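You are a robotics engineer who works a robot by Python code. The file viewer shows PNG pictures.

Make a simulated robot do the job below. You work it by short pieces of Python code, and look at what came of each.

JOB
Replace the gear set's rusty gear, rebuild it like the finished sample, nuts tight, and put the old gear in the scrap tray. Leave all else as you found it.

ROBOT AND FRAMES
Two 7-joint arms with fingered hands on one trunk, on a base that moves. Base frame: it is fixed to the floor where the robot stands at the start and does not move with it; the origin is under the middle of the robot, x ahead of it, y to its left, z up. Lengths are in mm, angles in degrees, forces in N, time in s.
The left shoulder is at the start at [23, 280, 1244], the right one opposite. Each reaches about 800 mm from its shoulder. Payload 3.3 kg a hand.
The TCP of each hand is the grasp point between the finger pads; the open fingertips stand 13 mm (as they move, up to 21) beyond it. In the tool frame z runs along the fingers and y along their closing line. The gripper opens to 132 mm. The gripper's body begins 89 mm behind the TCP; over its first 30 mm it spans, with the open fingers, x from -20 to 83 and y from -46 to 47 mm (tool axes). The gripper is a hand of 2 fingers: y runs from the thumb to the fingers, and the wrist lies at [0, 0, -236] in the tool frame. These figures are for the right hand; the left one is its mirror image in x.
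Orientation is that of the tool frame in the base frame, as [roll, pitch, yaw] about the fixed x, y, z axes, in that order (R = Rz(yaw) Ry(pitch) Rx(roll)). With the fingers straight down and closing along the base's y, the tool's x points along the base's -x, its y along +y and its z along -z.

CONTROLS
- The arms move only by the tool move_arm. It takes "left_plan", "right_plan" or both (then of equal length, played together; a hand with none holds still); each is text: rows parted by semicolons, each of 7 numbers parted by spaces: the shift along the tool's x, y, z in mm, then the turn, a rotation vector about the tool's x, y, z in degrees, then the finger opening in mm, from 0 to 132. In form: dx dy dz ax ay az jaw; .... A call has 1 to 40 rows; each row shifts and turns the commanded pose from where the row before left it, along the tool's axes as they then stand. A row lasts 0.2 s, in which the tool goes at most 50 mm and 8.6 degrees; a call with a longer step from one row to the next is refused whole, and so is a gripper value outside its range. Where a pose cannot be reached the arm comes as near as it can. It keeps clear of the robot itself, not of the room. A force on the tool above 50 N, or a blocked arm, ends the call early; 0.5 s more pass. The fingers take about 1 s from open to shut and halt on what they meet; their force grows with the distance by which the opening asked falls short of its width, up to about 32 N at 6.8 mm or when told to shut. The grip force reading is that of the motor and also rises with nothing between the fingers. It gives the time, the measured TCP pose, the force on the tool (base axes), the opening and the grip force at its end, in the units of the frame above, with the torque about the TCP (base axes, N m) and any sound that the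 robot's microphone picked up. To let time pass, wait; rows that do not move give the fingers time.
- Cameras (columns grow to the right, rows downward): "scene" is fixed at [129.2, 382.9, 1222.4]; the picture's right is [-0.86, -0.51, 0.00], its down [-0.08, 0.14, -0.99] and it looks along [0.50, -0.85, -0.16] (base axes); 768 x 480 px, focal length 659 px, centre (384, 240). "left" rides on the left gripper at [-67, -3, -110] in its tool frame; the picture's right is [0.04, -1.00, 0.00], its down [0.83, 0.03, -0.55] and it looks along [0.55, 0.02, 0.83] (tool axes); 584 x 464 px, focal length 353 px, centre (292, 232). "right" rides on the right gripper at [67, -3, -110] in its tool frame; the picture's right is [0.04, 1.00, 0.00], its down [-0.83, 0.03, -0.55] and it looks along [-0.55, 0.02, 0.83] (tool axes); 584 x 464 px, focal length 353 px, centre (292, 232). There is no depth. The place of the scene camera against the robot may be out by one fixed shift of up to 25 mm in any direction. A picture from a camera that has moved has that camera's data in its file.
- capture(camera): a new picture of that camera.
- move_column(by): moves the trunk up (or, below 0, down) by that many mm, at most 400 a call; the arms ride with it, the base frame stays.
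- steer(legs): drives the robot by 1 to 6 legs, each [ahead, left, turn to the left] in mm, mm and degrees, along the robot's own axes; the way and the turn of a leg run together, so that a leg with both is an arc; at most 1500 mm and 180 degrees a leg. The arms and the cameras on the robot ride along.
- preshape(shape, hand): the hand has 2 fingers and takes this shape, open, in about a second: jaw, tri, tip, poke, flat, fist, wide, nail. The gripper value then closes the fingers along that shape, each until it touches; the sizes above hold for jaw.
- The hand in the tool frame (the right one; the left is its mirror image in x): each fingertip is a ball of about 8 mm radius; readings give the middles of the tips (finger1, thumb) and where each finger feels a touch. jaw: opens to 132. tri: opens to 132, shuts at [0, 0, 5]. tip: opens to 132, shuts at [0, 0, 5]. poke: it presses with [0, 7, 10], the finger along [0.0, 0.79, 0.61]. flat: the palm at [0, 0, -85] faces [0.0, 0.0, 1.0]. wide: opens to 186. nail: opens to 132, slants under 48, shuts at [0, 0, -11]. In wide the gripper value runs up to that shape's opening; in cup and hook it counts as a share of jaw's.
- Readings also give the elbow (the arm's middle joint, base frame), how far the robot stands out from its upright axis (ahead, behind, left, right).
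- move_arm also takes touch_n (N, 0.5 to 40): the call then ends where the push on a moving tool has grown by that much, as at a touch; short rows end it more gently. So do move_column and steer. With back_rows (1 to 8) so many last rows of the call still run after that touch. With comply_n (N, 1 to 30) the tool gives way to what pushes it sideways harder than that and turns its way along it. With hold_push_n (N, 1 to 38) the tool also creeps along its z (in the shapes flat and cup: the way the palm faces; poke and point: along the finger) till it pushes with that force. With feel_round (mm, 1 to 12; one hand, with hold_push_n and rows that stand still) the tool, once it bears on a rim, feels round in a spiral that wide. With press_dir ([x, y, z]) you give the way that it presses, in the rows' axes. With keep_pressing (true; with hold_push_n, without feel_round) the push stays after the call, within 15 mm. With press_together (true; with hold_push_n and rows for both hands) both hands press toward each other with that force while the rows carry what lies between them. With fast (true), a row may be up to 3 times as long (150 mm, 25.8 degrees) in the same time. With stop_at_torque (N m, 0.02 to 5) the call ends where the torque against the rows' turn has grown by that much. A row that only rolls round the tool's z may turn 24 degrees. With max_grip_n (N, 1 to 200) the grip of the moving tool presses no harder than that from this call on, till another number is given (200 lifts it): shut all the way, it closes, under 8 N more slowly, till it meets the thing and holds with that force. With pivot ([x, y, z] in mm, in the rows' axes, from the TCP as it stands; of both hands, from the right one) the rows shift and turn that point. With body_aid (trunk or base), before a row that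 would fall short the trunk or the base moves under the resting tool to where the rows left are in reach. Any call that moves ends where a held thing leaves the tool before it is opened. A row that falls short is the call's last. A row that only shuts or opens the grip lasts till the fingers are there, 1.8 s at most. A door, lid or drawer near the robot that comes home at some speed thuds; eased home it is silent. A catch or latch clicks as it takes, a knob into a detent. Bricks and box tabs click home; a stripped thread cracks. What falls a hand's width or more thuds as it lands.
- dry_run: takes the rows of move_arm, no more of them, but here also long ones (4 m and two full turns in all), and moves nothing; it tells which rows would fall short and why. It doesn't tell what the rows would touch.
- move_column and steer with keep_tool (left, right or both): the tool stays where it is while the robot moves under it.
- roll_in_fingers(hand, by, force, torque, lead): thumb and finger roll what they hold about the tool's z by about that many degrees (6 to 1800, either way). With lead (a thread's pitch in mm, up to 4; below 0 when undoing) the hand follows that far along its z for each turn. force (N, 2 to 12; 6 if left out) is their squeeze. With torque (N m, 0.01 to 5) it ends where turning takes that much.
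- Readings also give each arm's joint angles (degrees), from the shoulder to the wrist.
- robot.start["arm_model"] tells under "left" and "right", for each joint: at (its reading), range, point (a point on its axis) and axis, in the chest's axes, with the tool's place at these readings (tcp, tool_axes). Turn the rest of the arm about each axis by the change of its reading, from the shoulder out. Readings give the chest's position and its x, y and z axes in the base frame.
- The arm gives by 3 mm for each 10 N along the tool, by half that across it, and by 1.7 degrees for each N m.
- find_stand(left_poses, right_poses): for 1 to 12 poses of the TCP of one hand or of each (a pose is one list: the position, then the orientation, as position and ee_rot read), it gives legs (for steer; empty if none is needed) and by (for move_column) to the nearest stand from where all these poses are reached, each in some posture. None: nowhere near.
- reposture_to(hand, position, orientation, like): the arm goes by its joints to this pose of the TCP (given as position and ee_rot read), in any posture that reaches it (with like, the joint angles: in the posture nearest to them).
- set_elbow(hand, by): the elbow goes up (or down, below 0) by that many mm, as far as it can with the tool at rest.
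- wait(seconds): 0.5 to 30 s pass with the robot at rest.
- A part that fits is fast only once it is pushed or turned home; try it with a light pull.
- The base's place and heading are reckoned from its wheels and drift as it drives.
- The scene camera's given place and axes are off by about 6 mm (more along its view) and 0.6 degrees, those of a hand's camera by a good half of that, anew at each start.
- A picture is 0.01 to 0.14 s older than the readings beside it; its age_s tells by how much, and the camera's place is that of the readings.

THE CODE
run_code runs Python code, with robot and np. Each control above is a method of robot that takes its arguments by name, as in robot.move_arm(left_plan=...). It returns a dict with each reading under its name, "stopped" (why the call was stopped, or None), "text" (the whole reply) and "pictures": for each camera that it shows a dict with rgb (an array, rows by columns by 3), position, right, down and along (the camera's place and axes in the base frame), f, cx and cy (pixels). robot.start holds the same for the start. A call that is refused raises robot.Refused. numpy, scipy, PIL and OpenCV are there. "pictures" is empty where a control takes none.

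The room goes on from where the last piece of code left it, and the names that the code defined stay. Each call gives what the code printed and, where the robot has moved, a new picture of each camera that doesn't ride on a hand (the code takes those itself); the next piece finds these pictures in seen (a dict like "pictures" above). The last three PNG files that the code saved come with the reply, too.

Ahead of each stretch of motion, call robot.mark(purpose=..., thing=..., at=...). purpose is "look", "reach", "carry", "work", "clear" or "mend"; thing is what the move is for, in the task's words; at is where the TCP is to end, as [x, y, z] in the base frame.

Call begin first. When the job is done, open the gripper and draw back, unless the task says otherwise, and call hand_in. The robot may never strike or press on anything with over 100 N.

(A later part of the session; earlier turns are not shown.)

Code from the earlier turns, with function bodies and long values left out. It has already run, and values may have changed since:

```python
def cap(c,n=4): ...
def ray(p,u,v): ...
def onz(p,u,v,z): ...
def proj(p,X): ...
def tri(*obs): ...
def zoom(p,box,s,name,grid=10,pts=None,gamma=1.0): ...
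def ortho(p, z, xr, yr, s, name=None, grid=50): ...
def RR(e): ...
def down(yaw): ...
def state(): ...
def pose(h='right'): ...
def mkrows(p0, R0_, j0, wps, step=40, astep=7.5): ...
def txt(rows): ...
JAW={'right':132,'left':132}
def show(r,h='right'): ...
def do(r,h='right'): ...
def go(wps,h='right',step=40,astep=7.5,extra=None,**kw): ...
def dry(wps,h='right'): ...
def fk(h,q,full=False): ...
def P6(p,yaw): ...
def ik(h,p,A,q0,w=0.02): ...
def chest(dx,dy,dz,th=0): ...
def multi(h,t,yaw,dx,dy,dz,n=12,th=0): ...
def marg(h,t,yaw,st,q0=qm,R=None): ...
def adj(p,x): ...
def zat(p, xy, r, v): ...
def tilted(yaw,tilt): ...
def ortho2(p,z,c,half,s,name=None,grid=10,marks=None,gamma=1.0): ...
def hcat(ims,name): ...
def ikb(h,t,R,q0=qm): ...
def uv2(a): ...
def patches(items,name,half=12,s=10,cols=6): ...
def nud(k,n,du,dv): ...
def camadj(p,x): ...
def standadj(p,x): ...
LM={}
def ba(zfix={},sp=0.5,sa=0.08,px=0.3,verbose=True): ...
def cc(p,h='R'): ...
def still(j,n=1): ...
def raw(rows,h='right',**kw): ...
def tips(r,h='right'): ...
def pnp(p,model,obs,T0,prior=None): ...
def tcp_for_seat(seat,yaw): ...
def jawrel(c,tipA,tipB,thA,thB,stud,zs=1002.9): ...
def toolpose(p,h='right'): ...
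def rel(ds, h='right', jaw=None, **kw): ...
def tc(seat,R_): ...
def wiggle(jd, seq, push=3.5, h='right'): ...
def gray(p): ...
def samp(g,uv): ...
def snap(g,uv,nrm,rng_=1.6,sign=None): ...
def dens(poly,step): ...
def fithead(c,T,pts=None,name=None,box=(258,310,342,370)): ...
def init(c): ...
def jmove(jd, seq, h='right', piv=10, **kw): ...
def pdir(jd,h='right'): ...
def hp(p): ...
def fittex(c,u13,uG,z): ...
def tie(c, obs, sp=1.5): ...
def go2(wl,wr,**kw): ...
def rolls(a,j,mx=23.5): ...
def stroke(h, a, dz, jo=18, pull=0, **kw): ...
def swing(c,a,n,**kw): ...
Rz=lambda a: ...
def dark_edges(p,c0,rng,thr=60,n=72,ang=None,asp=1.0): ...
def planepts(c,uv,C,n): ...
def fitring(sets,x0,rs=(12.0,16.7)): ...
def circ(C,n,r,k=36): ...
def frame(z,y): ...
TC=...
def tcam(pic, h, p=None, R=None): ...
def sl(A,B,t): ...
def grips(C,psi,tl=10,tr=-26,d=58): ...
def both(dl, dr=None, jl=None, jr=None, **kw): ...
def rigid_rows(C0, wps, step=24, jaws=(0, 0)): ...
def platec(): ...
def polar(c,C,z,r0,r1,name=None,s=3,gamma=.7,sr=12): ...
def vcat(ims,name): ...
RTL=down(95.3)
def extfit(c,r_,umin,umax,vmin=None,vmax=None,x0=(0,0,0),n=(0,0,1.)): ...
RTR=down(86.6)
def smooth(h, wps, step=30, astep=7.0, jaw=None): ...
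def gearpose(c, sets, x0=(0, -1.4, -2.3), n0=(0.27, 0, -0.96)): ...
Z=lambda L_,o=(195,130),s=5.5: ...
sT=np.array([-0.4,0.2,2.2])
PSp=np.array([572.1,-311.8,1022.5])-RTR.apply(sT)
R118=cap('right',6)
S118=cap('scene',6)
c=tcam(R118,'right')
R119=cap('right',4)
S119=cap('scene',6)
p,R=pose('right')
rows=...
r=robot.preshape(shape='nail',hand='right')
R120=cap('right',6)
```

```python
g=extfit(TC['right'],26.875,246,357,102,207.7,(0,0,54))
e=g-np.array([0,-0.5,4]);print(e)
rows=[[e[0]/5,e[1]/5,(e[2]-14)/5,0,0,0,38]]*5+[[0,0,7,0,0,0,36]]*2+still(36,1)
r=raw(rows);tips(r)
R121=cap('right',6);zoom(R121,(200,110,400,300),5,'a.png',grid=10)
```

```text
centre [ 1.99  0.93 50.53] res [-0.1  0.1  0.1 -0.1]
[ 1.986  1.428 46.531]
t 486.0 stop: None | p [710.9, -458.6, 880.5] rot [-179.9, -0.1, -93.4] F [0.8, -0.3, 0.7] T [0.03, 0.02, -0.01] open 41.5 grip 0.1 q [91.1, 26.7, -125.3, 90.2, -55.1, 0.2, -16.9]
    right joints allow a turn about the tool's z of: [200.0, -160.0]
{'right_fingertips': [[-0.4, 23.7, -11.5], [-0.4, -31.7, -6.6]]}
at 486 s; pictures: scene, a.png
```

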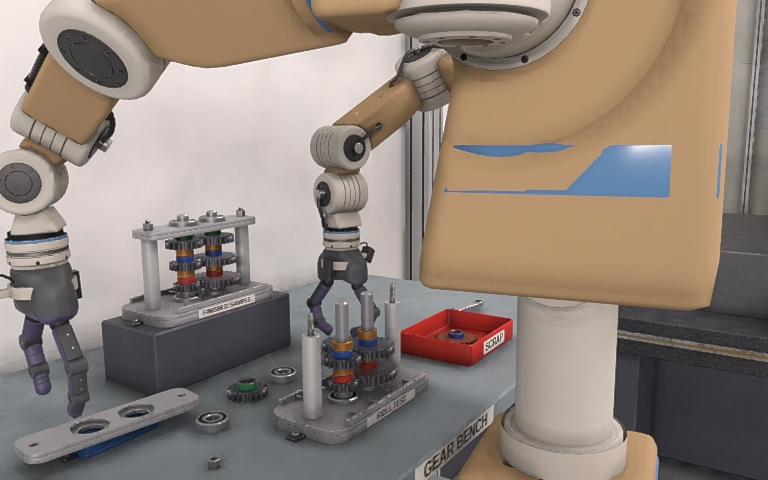

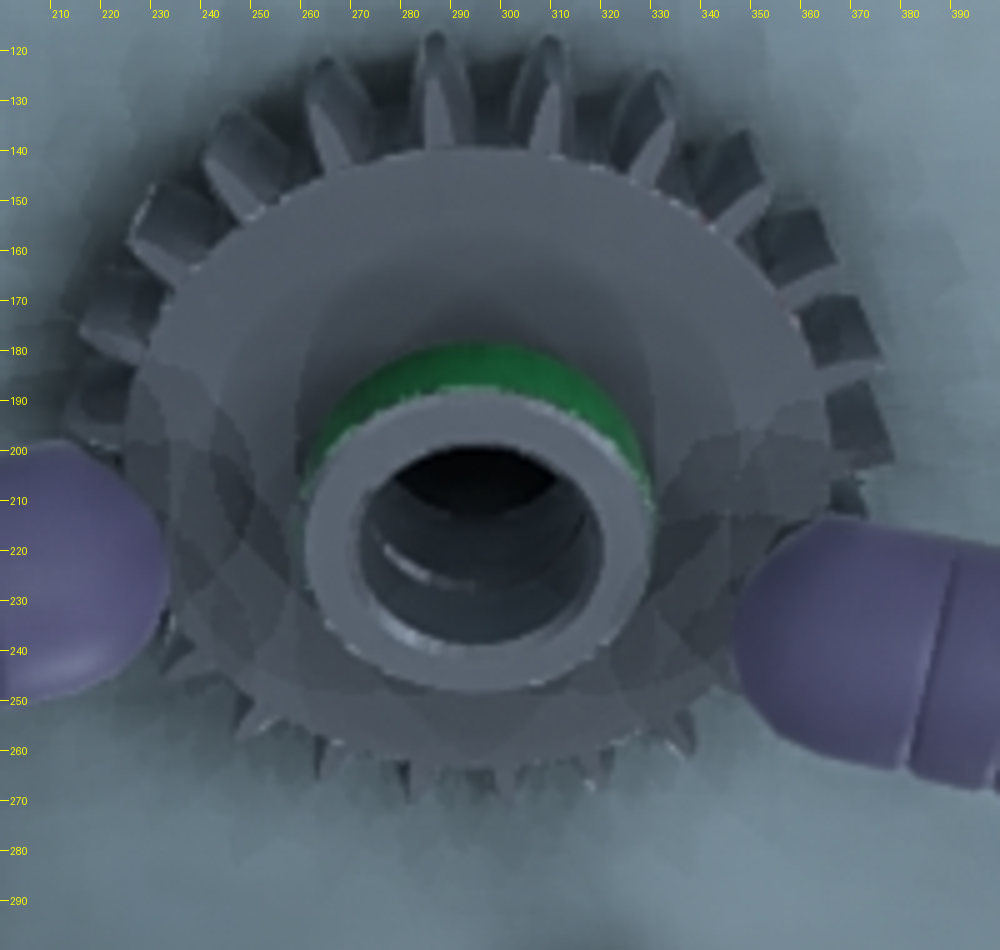

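```python
g=extfit(TC['right'],26.875,224.7,367,138.7,263,(0,0,5))
e=g-np.array([0,-0.5,-3]);print(e)
r=raw([[e[0]/2,e[1]/2,1,0,0,0,33]]*2+[[0,0,(e[2]+1)/4,0,0,0,33]]*4,touch_n=2.5);tips(r)
R122=cap('right',4);zoom(R122,(200,110,400,300),4,'a.png',grid=10)
r=raw(still(0,3),max_grip_n=200,hold_push_n=4);tips(r)
R123=cap('right',4);zoom(R123,(200,110,400,300),4,'b.png',grid=10)
robot.mark(purpose='carry',thing='top right gear',at=[572,-312,964])
if 12<r['right_opening']<28:
    r=rel([([0,0,13],3),([0,0,0],1)]);tips(r)
R124=cap('right',6);zoom(R124,(200,110,400,300),5,'c.png',grid=10,gamma=.7)
```

```text
centre [ 0.83 -1.6   5.23] res [ 0.1 -0.1 -0.1  0.1]
[ 0.834 -1.104  8.234]
t 488.0 stop: stopped in row 6 (right hand): the force on the tool changed by as much as was asked; the commanded pose now lies on the row's line, as far along as the tool got | p [712.8, -460.2, 870.2] rot [-179.9, -0.1, -93.4] F [0.4, 0.5, -0.4] T [-0.01, -0.02, 0.01] open 33.0 grip 0.1 q [89.5, 26.2, -125.6, 88.3, -54.0, -0.1, -17.9]
    right joints allow a turn about the tool's z of: [200.0, -160.0] / stopped in row 6 (right hand): the force on the tool changed by as much as was asked; the commanded pose now lies on the row's line, as far along as the tool got
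{'right_fingertips': [[0.2, 24.6, -11.2], [-0.3, -25.2, -10.2]]}
t 490.3 stop: None | p [713.4, -459.2, 868.1] rot [180.0, -0.1, -93.5] F [-1.1, -0.3, 5.3] T [0.02, 0.0, 0.0] open 18.8 grip 31.6 q [89.3, 26.2, -125.6, 87.9, -53.9, 0.0, -18.1]
    right joints allow a turn about the tool's z of: [200.0, -160.0]
{'right_fingertips': [[-0.6, 16.5, -12.1], [0.0, -20.7, -10.8]], 'right_touch': [[-2.0, 12.3, -6.1], [-1.4, -15.0, -8.3]]}
t 491.4 stop: None | p [712.9, -459.6, 879.9] rot [-179.9, -0.1, -93.5] F [-0.2, -0.3, -1.9] T [-0.03, -0.01, -0.03] open 17.3 grip 32.4 q [90.9, 26.8, -124.9, 89.9, -55.4, 0.2, -17.2]
    right joints allow a turn about the tool's z of: [200.0, -160.0]
{'right_fingertips': [[0.2, 15.8, -11.2], [0.0, -20.7, -10.8]], 'right_touch': [[-2.1, 11.1, -7.1], [-1.3, -15.2, -7.3]]}
at 491 s; pictures: scene, a.png, b.png, c.png
```

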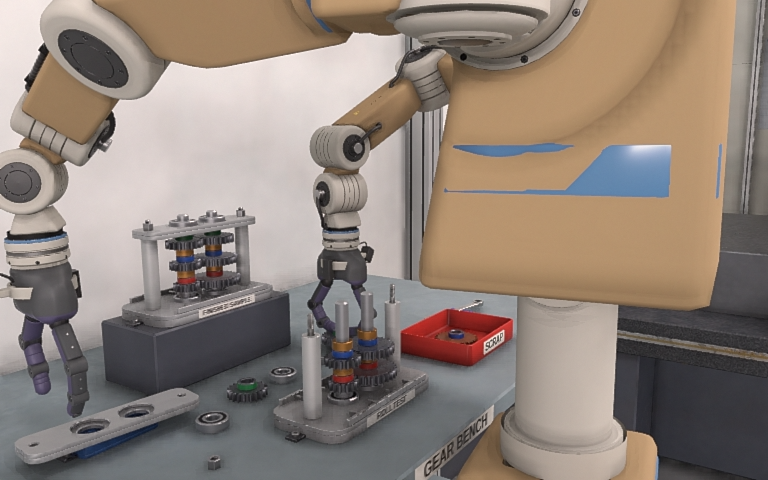

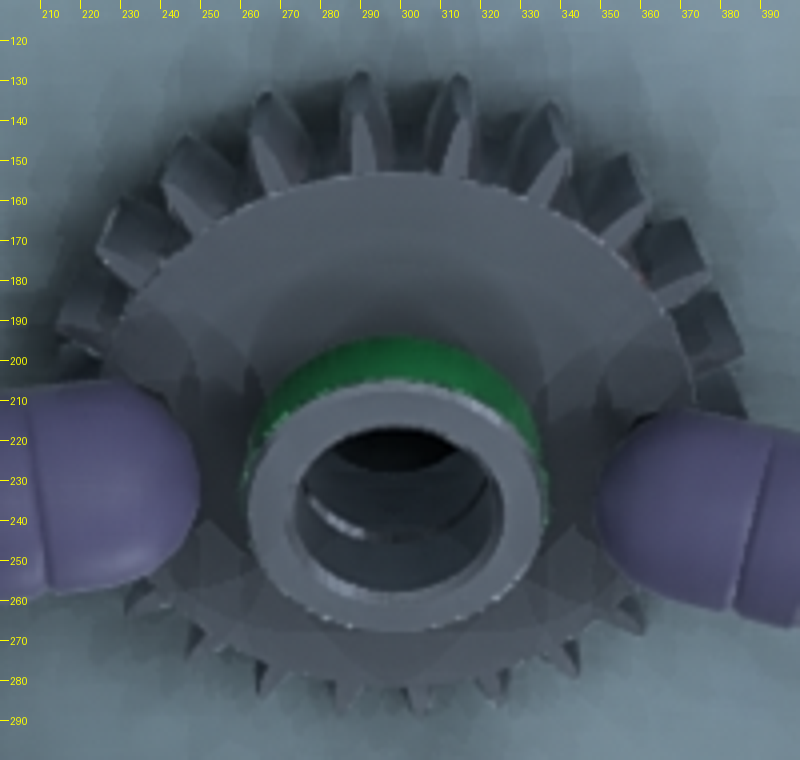

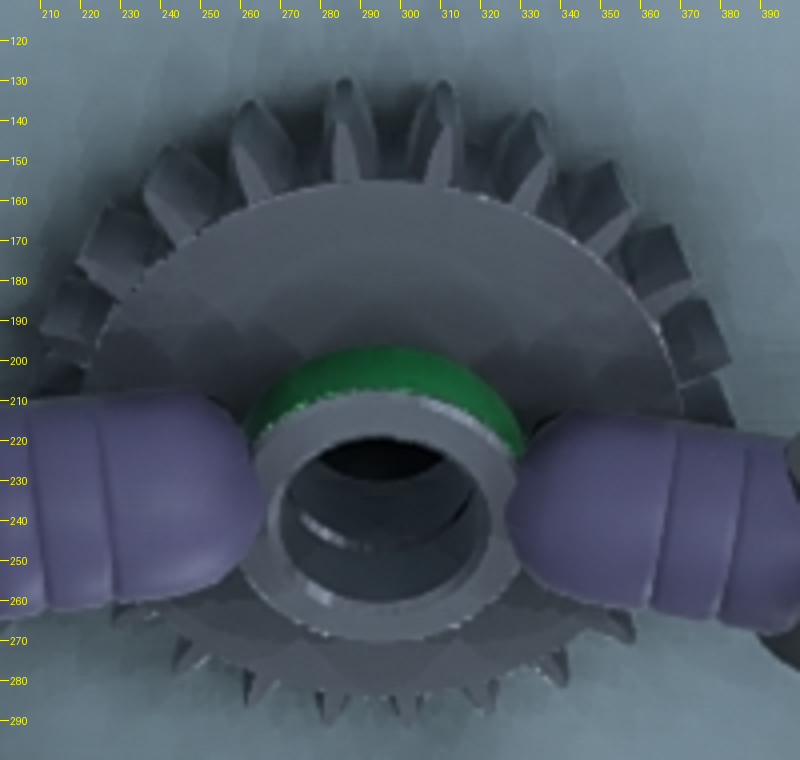

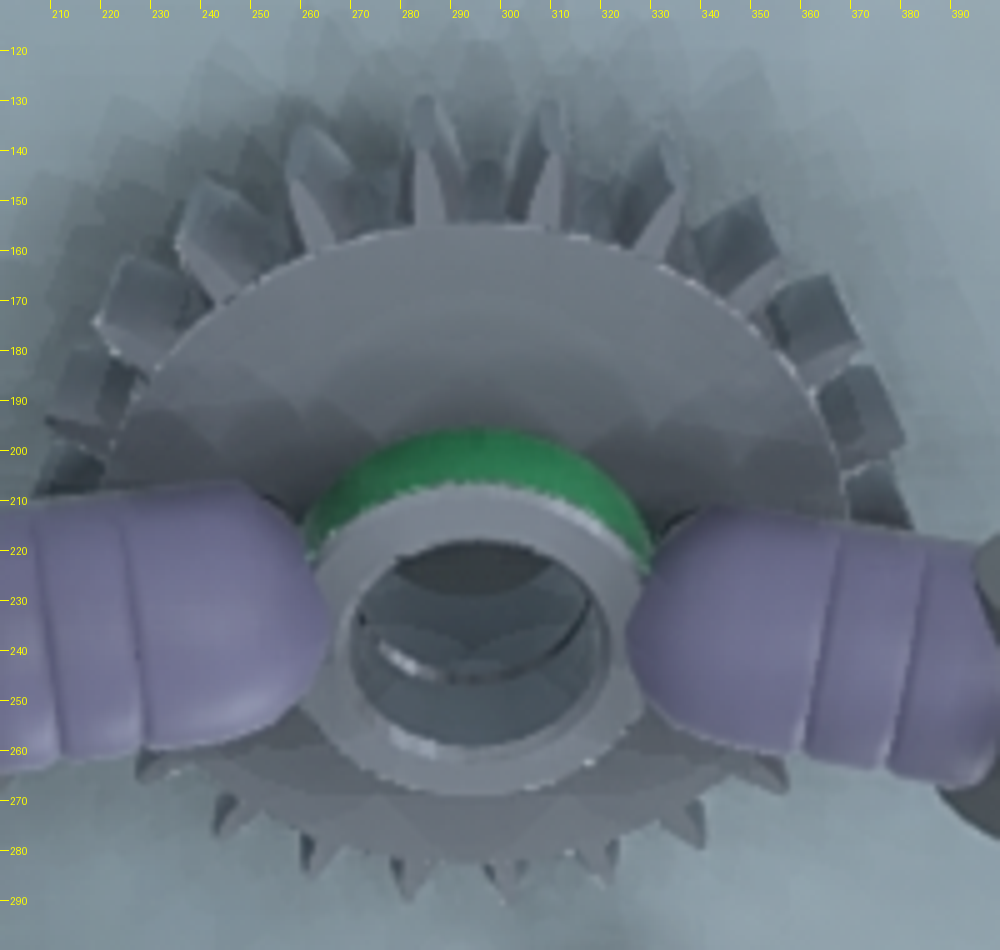

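```python
gT=extfit(TC['right'],26.875,219.3,370,154,282.5,(0,0,-3))
P_=np.array([572.1,-311.8,1023])-RTR.apply(gT)
rows=smooth('right',[((708,-452,945),RTR),((665,-400,1018),RTR),((592,-326,1031),RTR),(P_,RTR)],step=27)
r=raw(rows);tips(r)
R125=cap('right',6);S125=cap('scene',6);c=tcam(R125,'right')
zoom(R125,(200,0,400,340),3,'a.png',grid=20,pts=proj(c,[LM[k] for k in('shL','shR','studL','studR')]))
zoom(S125,(325,255,415,320),11,'b.png',grid=10)
```

```text
centre [-0.65 -1.93 -5.15] res [-0.2  0.2  0.2 -0.3]
t 495.1 stop: None | p [570.4, -311.8, 1018.1] rot [-179.9, -0.2, -93.4] F [0.2, -0.7, -2.6] T [0.0, 0.01, 0.05] open 17.1 grip 32.1 q [105.6, 6.5, -105.0, 121.9, -71.2, 5.9, 34.1]
    right joints allow a turn about the tool's z of: [140.0, -210.0]
{'right_fingertips': [[0.2, 15.8, -11.2], [0.0, -20.7, -10.8]], 'right_touch': [[-2.1, 11.5, -6.2], [-0.8, -15.8, -6.5]]}
at 495 s; pictures: scene, a.png, b.png
```

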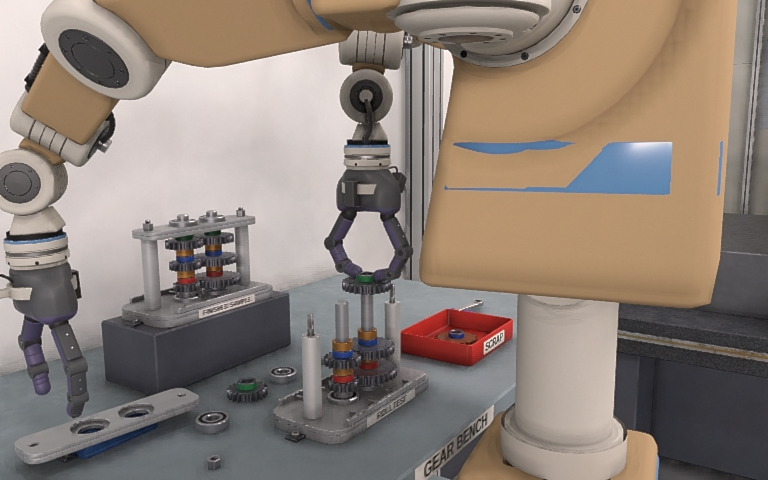

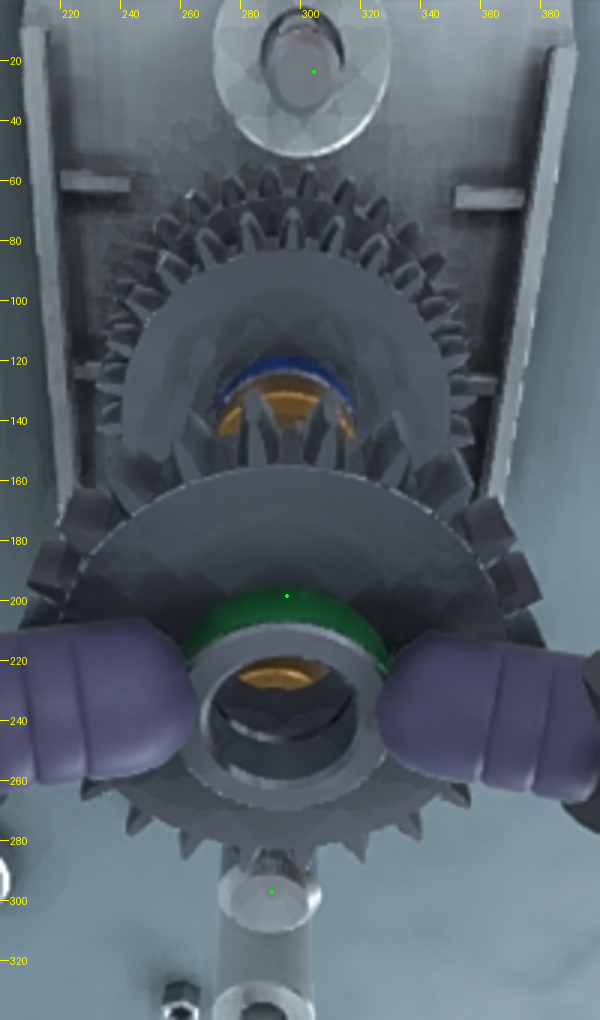

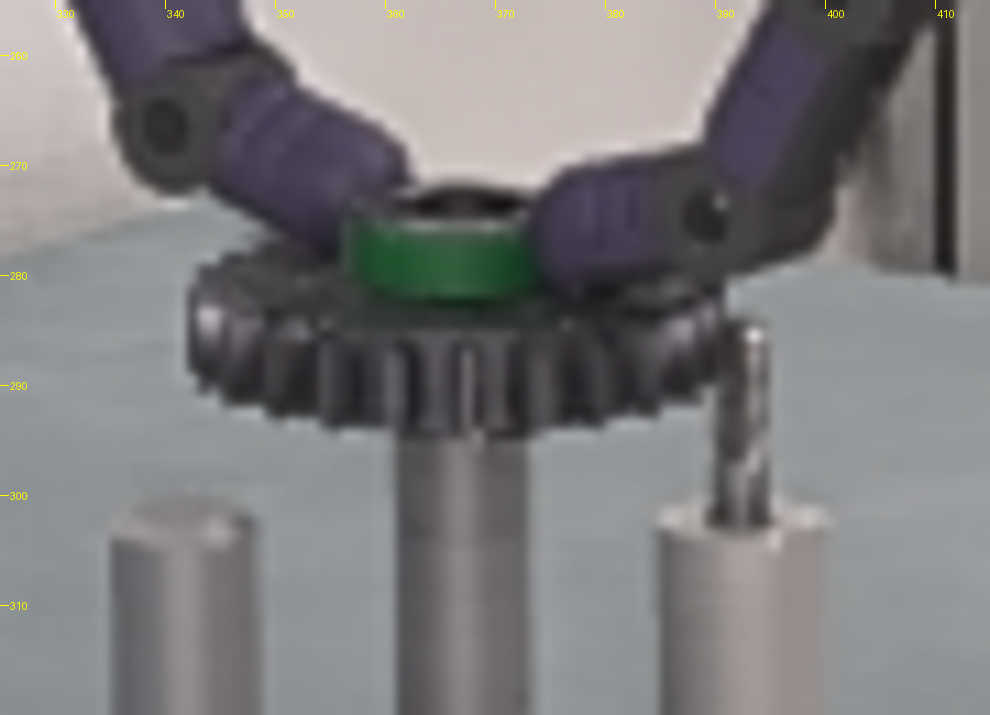

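```python
c2=tie(c,{'shL':(290,300),'studR':(301,25.5)});d=c2['position']-c['position']
p,R=pose('right');gT=extfit(TC['right'],26.875,217.8,368.7,154,282.3,(0,0,-3))
G=p+d+R.apply(gT);e=LM['shR']-G;print(G,e)
robot.mark(purpose='work',thing='top right gear',at=[571,-312,962])
r=rel([([e[0],e[1],-4],1),([0,0,-12],3),([0,0,-32],4),([0,0,-11],4)],touch_n=5);tips(r)
R126=cap('right',6);S126=cap('scene',6)
zoom(R126,(200,100,400,340),3.5,'a.png',grid=20)
zoom(S126,(310,280,420,380),8,'b.png',grid=10)
```

```text
tie [-0.91 -0.31 -1.42] res [-1.1 -0.1  0.7  0. ]
centre [-0.64 -2.43 -5.15] res [-0.1  0.1  0.1 -0.1]
[ 571.946 -311.595 1021.836] [  0.104  -0.218 -18.078]
t 498.6 stop: stopped in row 12 (right hand): the force on the tool changed by as much as was asked; the commanded pose now lies on the row's line, as far along as the tool got | p [569.7, -311.8, 962.1] rot [-179.9, -0.1, -93.5] F [-0.2, -0.6, -2.5] T [-0.01, 0.0, 0.01] open 17.5 grip 31.6 q [98.9, 4.6, -111.7, 118.2, -67.7, -2.3, 31.2]
    right joints allow a turn about the tool's z of: [140.0, -210.0] / stopped in row 12 (right hand): the force on the tool changed by as much as was asked; the commanded pose now lies on the row's line, as far along as the tool got
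{'right_fingertips': [[0.2, 15.8, -11.2], [0.0, -20.7, -10.8]], 'right_touch': [[-1.9, 10.9, -5.7], [-1.1, -15.3, -6.3]]}
at 499 s; pictures: scene, a.png, b.png
```

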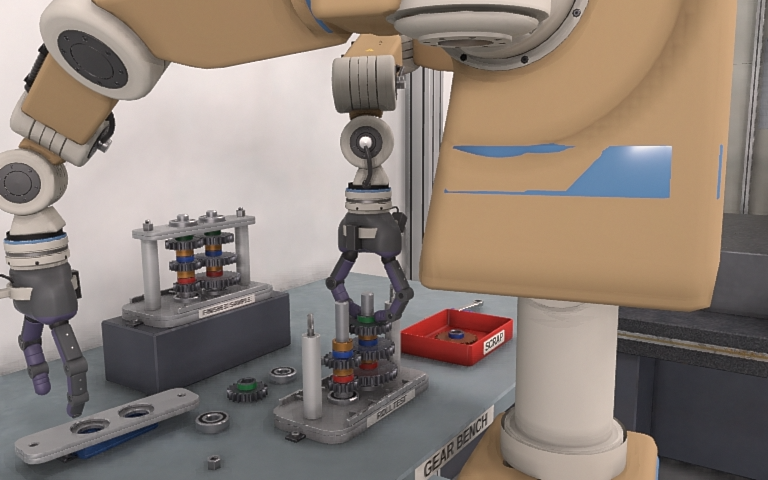

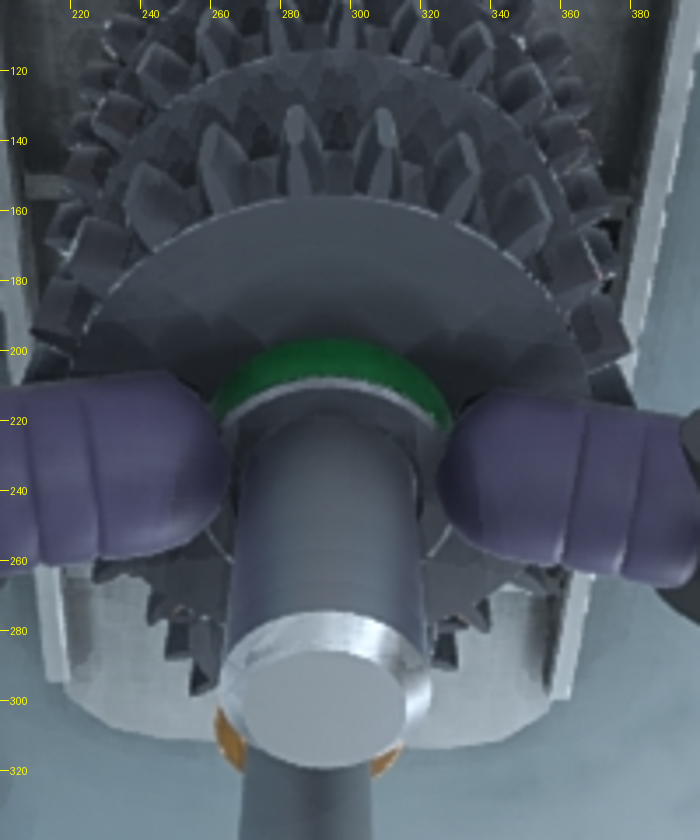

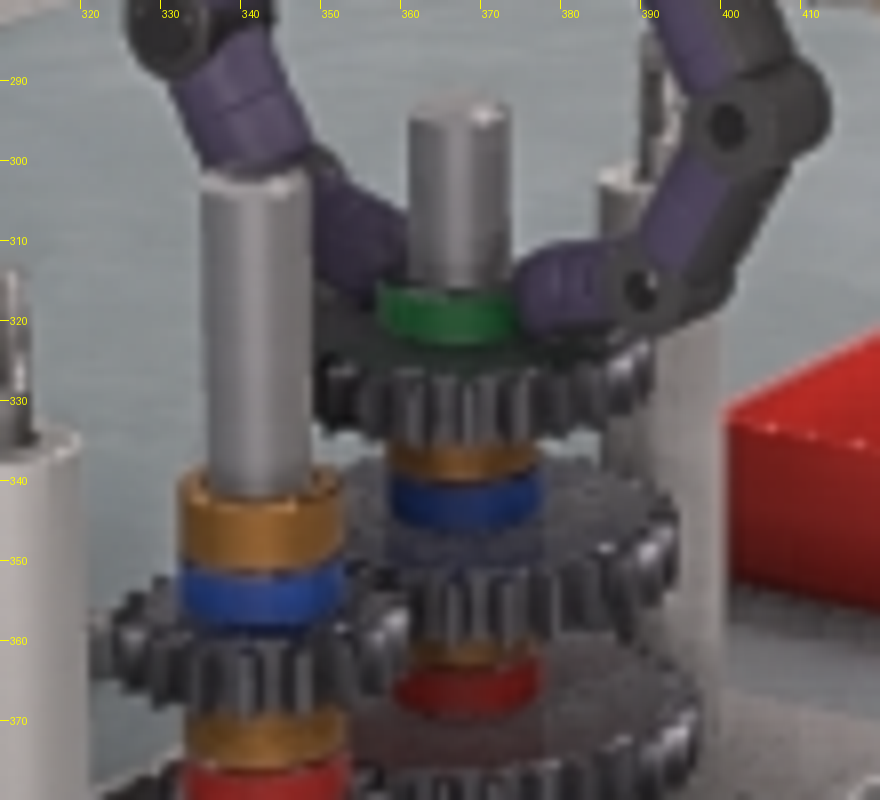

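```python
robot.mark(purpose='clear',thing='top right gear',at=[570,-312,1015])
r=raw(still(40,2))
robot.mark(purpose='reach',thing='top left gear',at=[714,-233,868])
p,R=pose('right')
rows=smooth('right',[(p+[0,0,28],RTR,40),(p+[1,0,55],RTR,40),((620,-288,1022),down(89),40),((695,-245,975),down(94),38),((713.5,-233,915),RTL,36),((713.9,-233,882),RTL,36)],step=32)
r=raw(rows);tips(r)
R127=cap('right',6);zoom(R127,(200,110,400,300),5,'a.png',grid=10)
S127=cap('scene',6);zoom(S127,(280,270,440,420),6,'b.png',grid=10)
```

```text
t 500.1 stop: None | p [568.1, -313.9, 962.4] rot [-179.9, -0.2, -93.4] F [0.0, -1.0, -0.4] T [0.01, 0.01, 0.01] open 34.6 grip 0.1 q [98.9, 4.6, -111.7, 118.3, -67.8, -2.5, 31.4]
    right joints allow a turn about the tool's z of: [140.0, -210.0]
t 503.7 stop: None | p [714.4, -231.0, 884.4] rot [179.9, 0.0, -84.3] F [-0.7, -0.4, -0.2] T [0.02, -0.01, 0.01] open 36.0 grip 0.0 q [84.7, -16.8, -124.2, 47.6, -61.1, 17.0, -18.9]
    right joints allow a turn about the tool's z of: [100.0, -30.0]
{'right_fingertips': [[0.7, 25.8, -11.4], [-0.4, -27.3, -10.7]]}
at 504 s; pictures: scene, a.png, b.png
```

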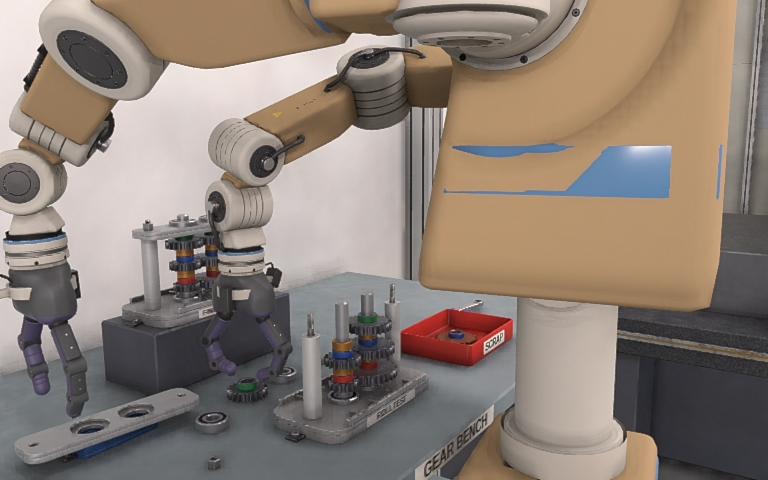

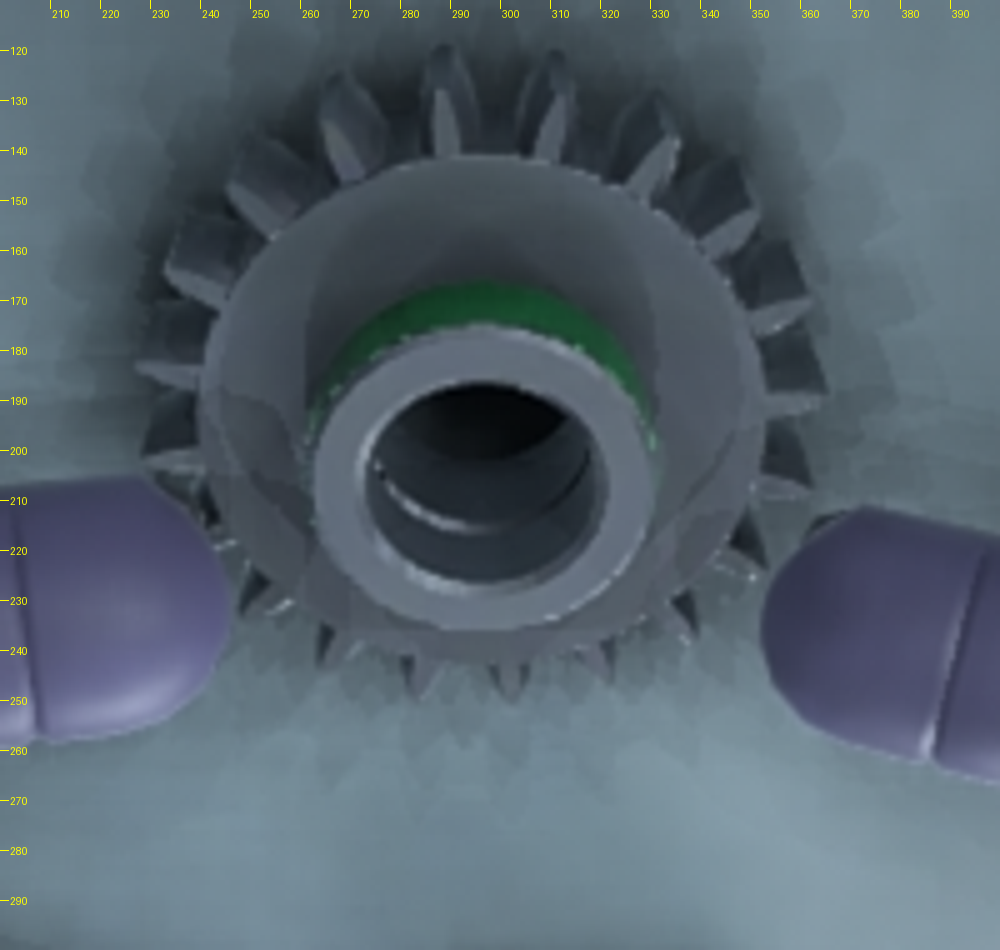

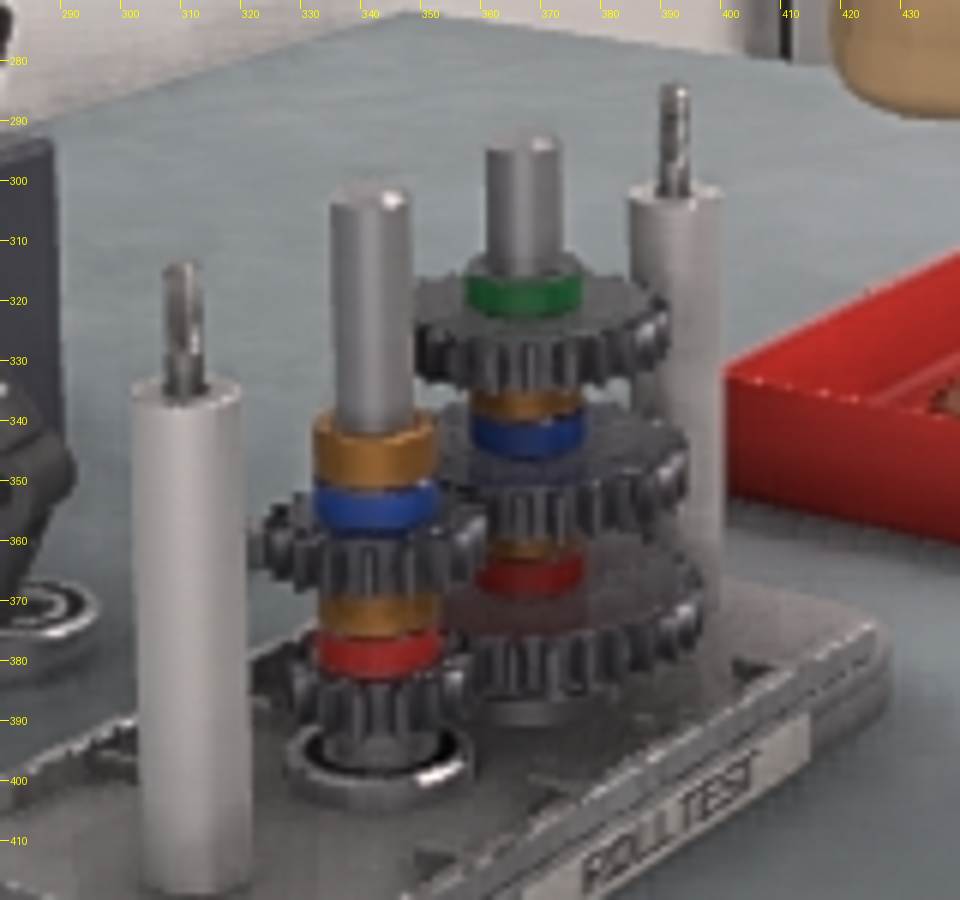

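```python
g=extfit(TC['right'],21.875,239.7,353,140.5,242.5,(0,0,10))
e=g-np.array([-0.3,-1.0,-3]);print(e)
r=raw([[e[0]/2,e[1]/2,2.5,0,0,0,32]]*2+[[0,0,(e[2]-2.5)/4,0,0,0,32]]*4,touch_n=2.5);tips(r)
R128=cap('right',4);zoom(R128,(200,110,400,300),4,'a.png',grid=10)
r=raw(still(0,3),max_grip_n=200,hold_push_n=4);tips(r)
R129=cap('right',4);zoom(R129,(200,110,400,300),4,'b.png',grid=10)
robot.mark(purpose='carry',thing='top left gear',at=[575,-257,963])
if 12<r['right_opening']<28:
    r=rel([([0,0,13],3),([0,0,0],1)]);tips(r)
R130=cap('right',6);zoom(R130,(200,110,400,300),5,'c.png',grid=10,gamma=.7)
```

```text
centre [ 3.62 -1.53  9.51] res [-0.2  0.2  0.2 -0.3]
[ 3.921 -0.526 12.506]
t 505.2 stop: None | p [714.5, -235.2, 868.4] rot [179.8, 0.0, -84.3] F [0.2, -0.3, 0.3] T [0.01, -0.03, 0.0] open 30.2 grip 0.0 q [82.5, -17.2, -125.9, 45.1, -59.7, 17.2, -20.1]
    right joints allow a turn about the tool's z of: [60.0, -20.0]
{'right_fingertips': [[-0.4, 23.9, -11.1], [0.1, -24.0, -12.3]]}
t 507.1 stop: None | p [714.3, -235.5, 868.6] rot [179.9, 0.0, -84.3] F [1.6, -0.4, 5.6] T [0.01, 0.07, 0.0] open 19.7 grip 32.3 q [82.4, -17.1, -125.9, 45.1, -59.6, 17.1, -20.1]
    right joints allow a turn about the tool's z of: [40.0, -10.0]
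{'right_fingertips': [[-0.3, 18.1, -11.9], [0.1, -18.7, -12.3]], 'right_touch': [[-3.6, 11.5, -7.2], [-1.4, -13.2, -9.0]]}
t 508.1 stop: None | p [714.2, -236.0, 880.2] rot [179.9, 0.0, -84.3] F [0.9, -1.2, -1.6] T [-0.01, 0.0, -0.02] open 18.9 grip 31.7 q [84.3, -15.8, -124.1, 48.5, -60.8, 16.0, -19.1]
    right joints allow a turn about the tool's z of: [230.0, -50.0]
{'right_fingertips': [[-0.9, 17.7, -11.6], [0.1, -18.7, -12.3]], 'right_touch': [[-1.6, 12.7, -7.3], [-1.0, -12.9, -7.6]]}
at 508 s; pictures: scene, a.png, b.png, c.png
```

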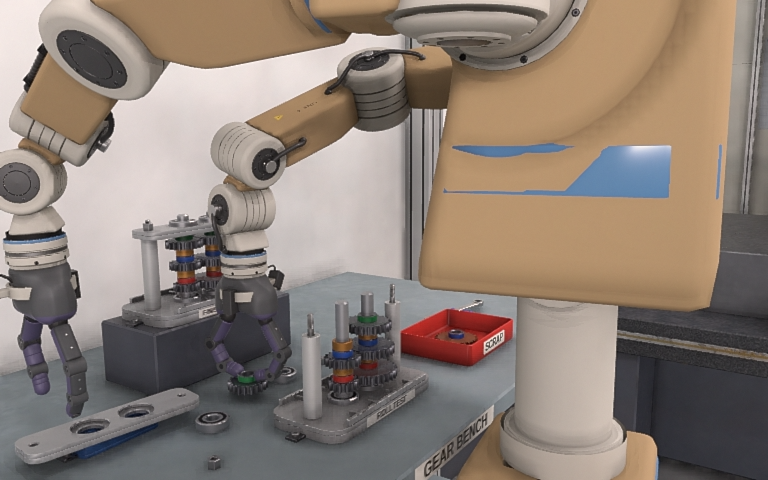

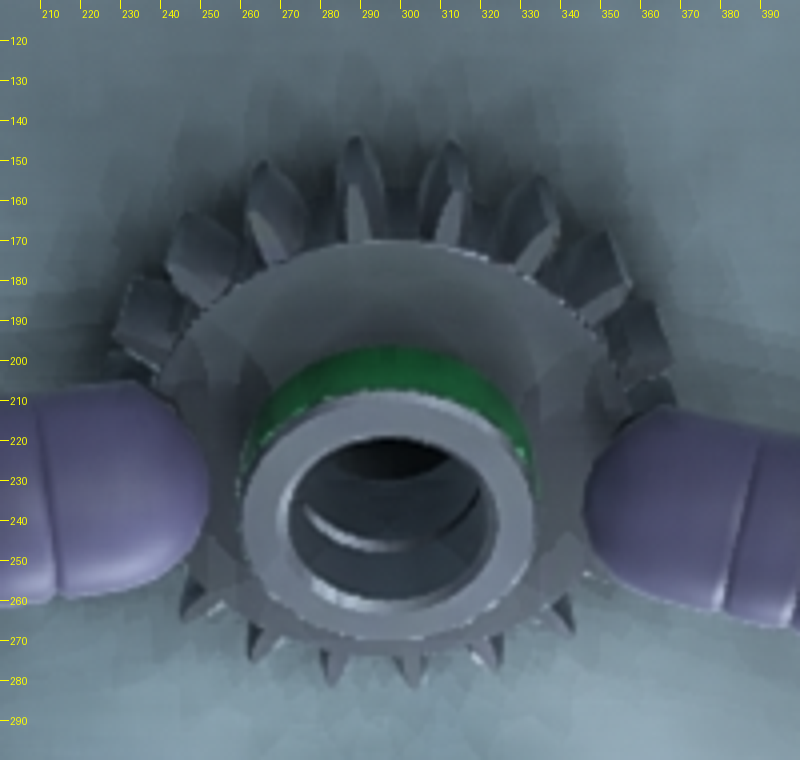

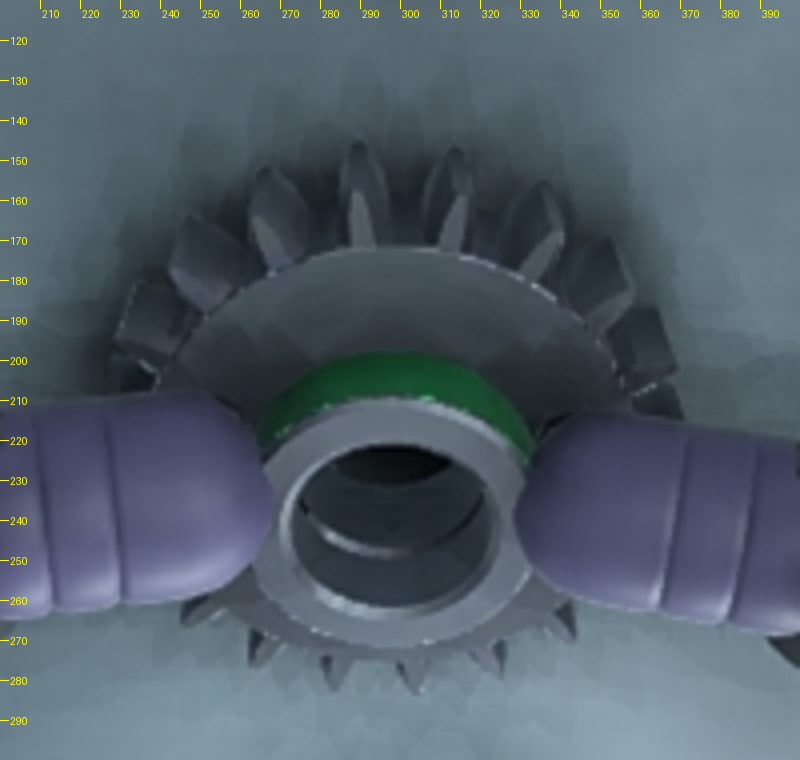

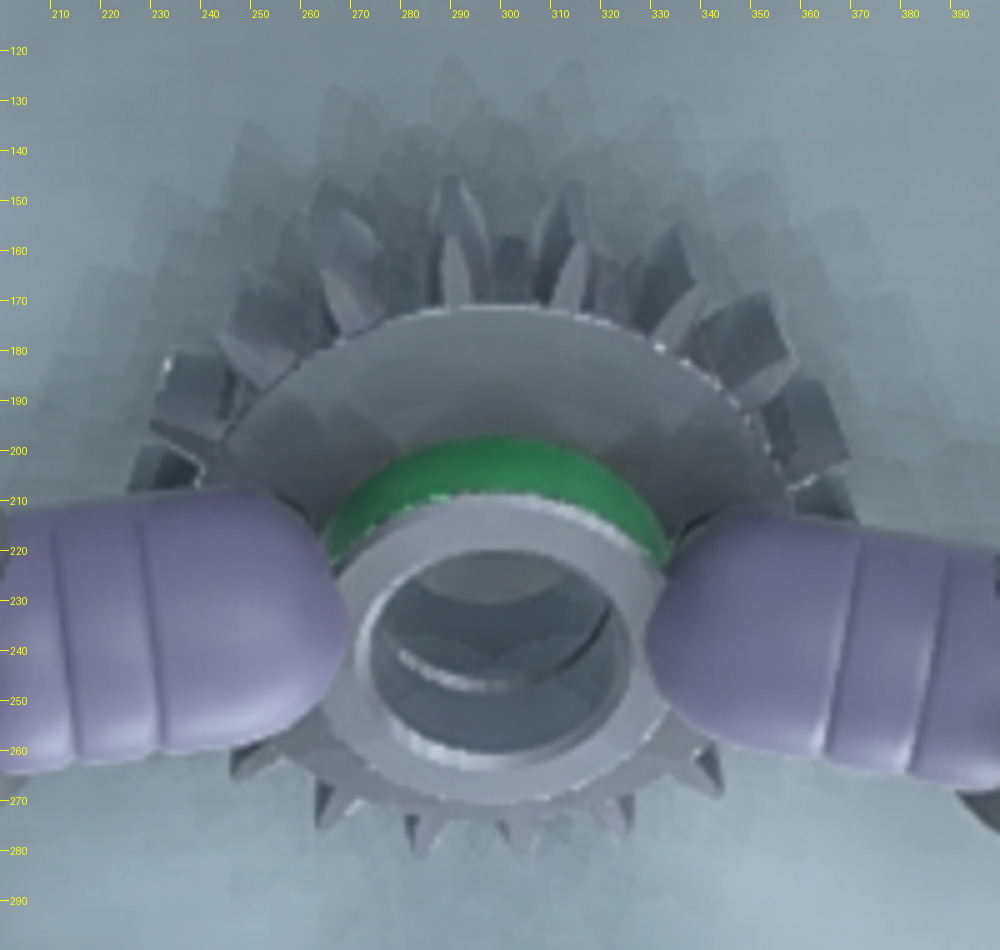

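```python
gT=np.array([-1.4,-0.3,-5.2]);P_=np.array([575.2,-256.9,1023])-RTL.apply(gT)
rows=smooth('right',[((708,-236,945),RTL),((670,-243,1018),RTL),((598,-254,1031),RTL),(P_,RTL)],step=27)
r=raw(rows);tips(r)
R131=cap('right',6);S131=cap('scene',6);c=tcam(R131,'right')
zoom(R131,(200,0,420,340),3,'a.png',grid=20,pts=proj(c,[LM[k] for k in('shL','shR','studL','studR')]))
zoom(S131,(305,260,395,325),11,'b.png',grid=10)
p,R=pose('right');G=p+R.apply(gT)
vcat([polar(c,LM['shR'],967,22,36,s=4),polar(c,G,G[2],16,30,s=4)],'c.png')
```

```text
t 511.7 stop: None | p [574.5, -256.2, 1015.9] rot [180.0, 0.1, -84.9] F [0.6, 0.4, -1.9] T [0.02, -0.02, -0.03] open 18.9 grip 32.1 q [108.3, -3.9, -107.4, 109.9, -66.6, 10.4, 24.3]
    right joints allow a turn about the tool's z of: [150.0, -200.0]
{'right_fingertips': [[-0.9, 17.7, -11.6], [0.1, -18.7, -12.3]], 'right_touch': [[-2.0, 13.0, -7.1], [-1.6, -12.4, -7.5]]}
at 512 s; pictures: scene, a.png, b.png, c.png
```

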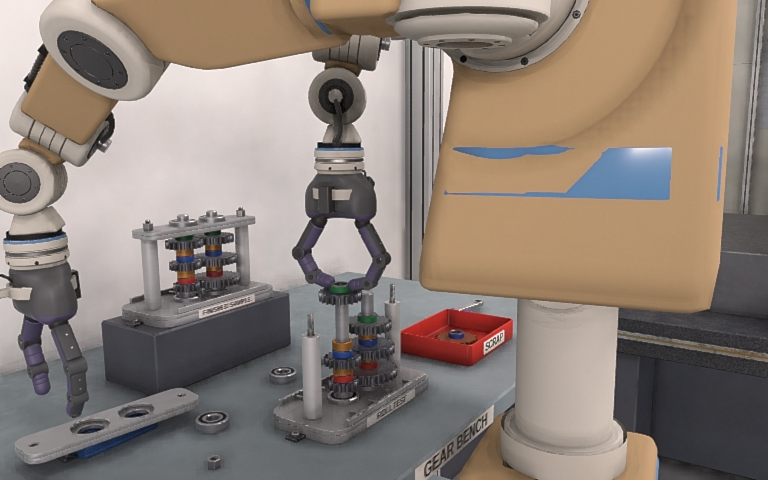

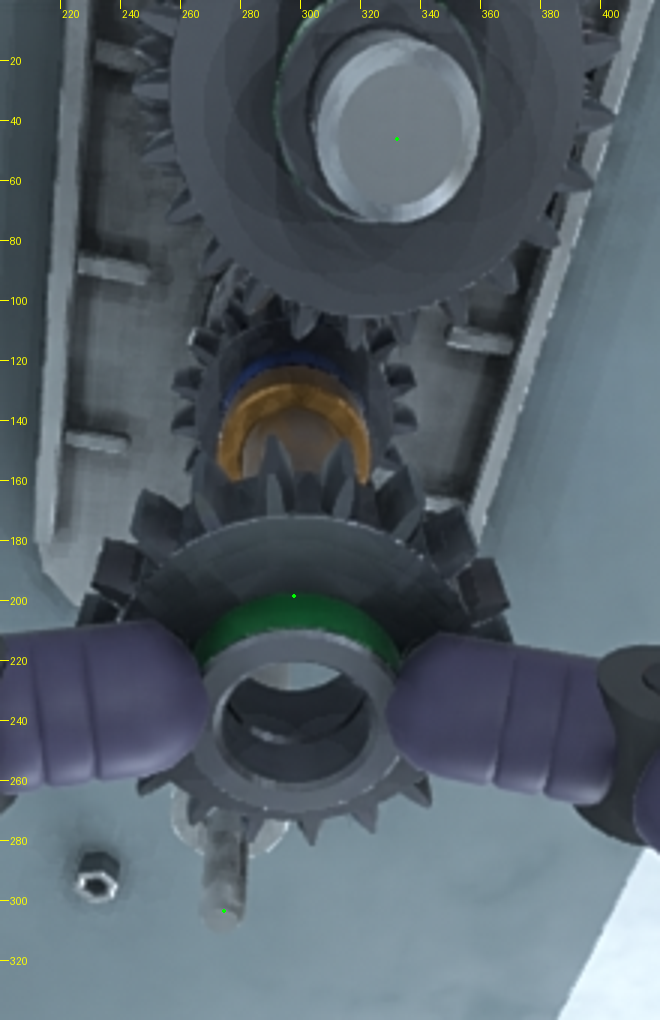

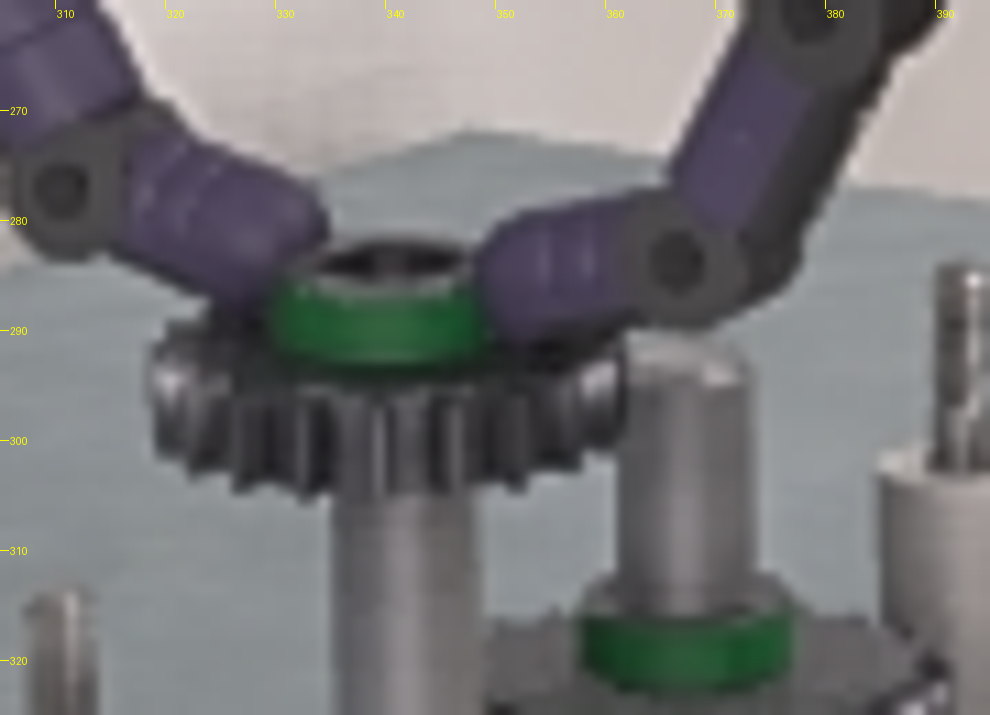

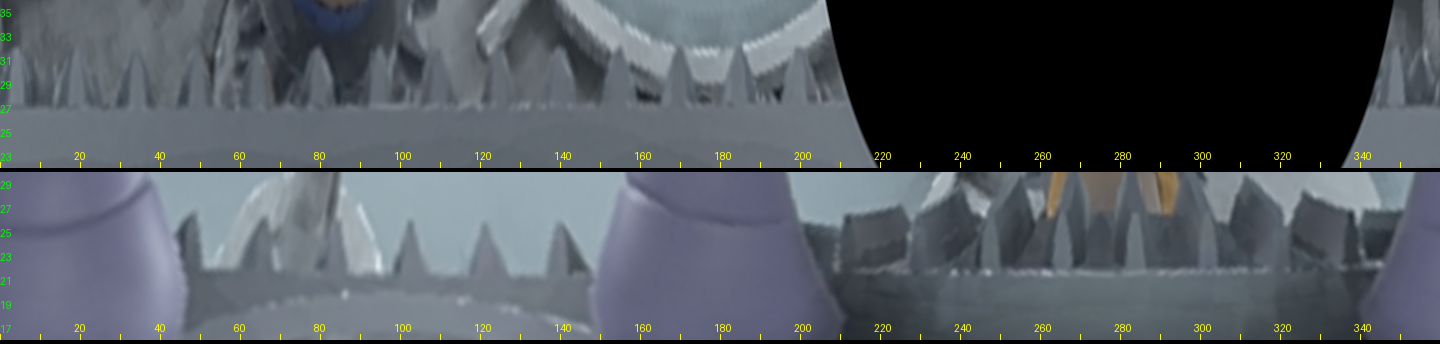

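```python
c2=tie(c,{'shR':(333,43.3),'studL':(273.5,304.5)});d=c2['position']-c['position']
G=p+d+R.apply(gT);e=LM['shL']-G;print(G,e)
# blend in the side view: it puts the gear 2 mm along (0.86,0.51)
u_=np.array([.86,.51,0]);e=e+0.5*(-1.9-e@u_)*u_;print(e)
robot.mark(purpose='work',thing='top left gear',at=[574,-258,962])
r=rel([([e[0],e[1],-2],1),([0,0,-12],3),([0,0,-24],3),([0,0,-19],6)],touch_n=5);tips(r)
R132=cap('right',6);S132=cap('scene',6)
zoom(R132,(200,60,420,340),3.5,'a.png',grid=20)
zoom(S132,(300,280,420,380),8,'b.png',grid=10)
```

```text
tie [-0.27  0.96 -1.67] res [-0.5 -0.1  0.8  0.1]
[ 574.406 -253.827 1019.433] [  0.838  -3.1   -16.103]
[  0.391  -3.365 -16.103]
t 514.7 stop: stopped in row 11 (right hand): the force on the tool changed by as much as was asked; the commanded pose now lies on the row's line, as far along as the tool got | p [575.0, -260.0, 972.2] rot [180.0, 0.1, -84.9] F [-0.5, -0.5, -1.5] T [-0.01, 0.02, -0.02] open 18.7 grip 31.7 q [102.4, -4.7, -111.9, 107.9, -64.7, 4.4, 22.3]
    right joints allow a turn about the tool's z of: [150.0, -200.0] / stopped in row 11 (right hand): the force on the tool changed by as much as was asked; the commanded pose now lies on the row's line, as far along as the tool got
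{'right_fingertips': [[-0.9, 17.7, -11.6], [0.1, -18.7, -12.3]], 'right_touch': [[-3.2, 12.2, -6.9], [-0.8, -13.6, -7.6]]}
at 515 s; pictures: scene, a.png, b.png
```

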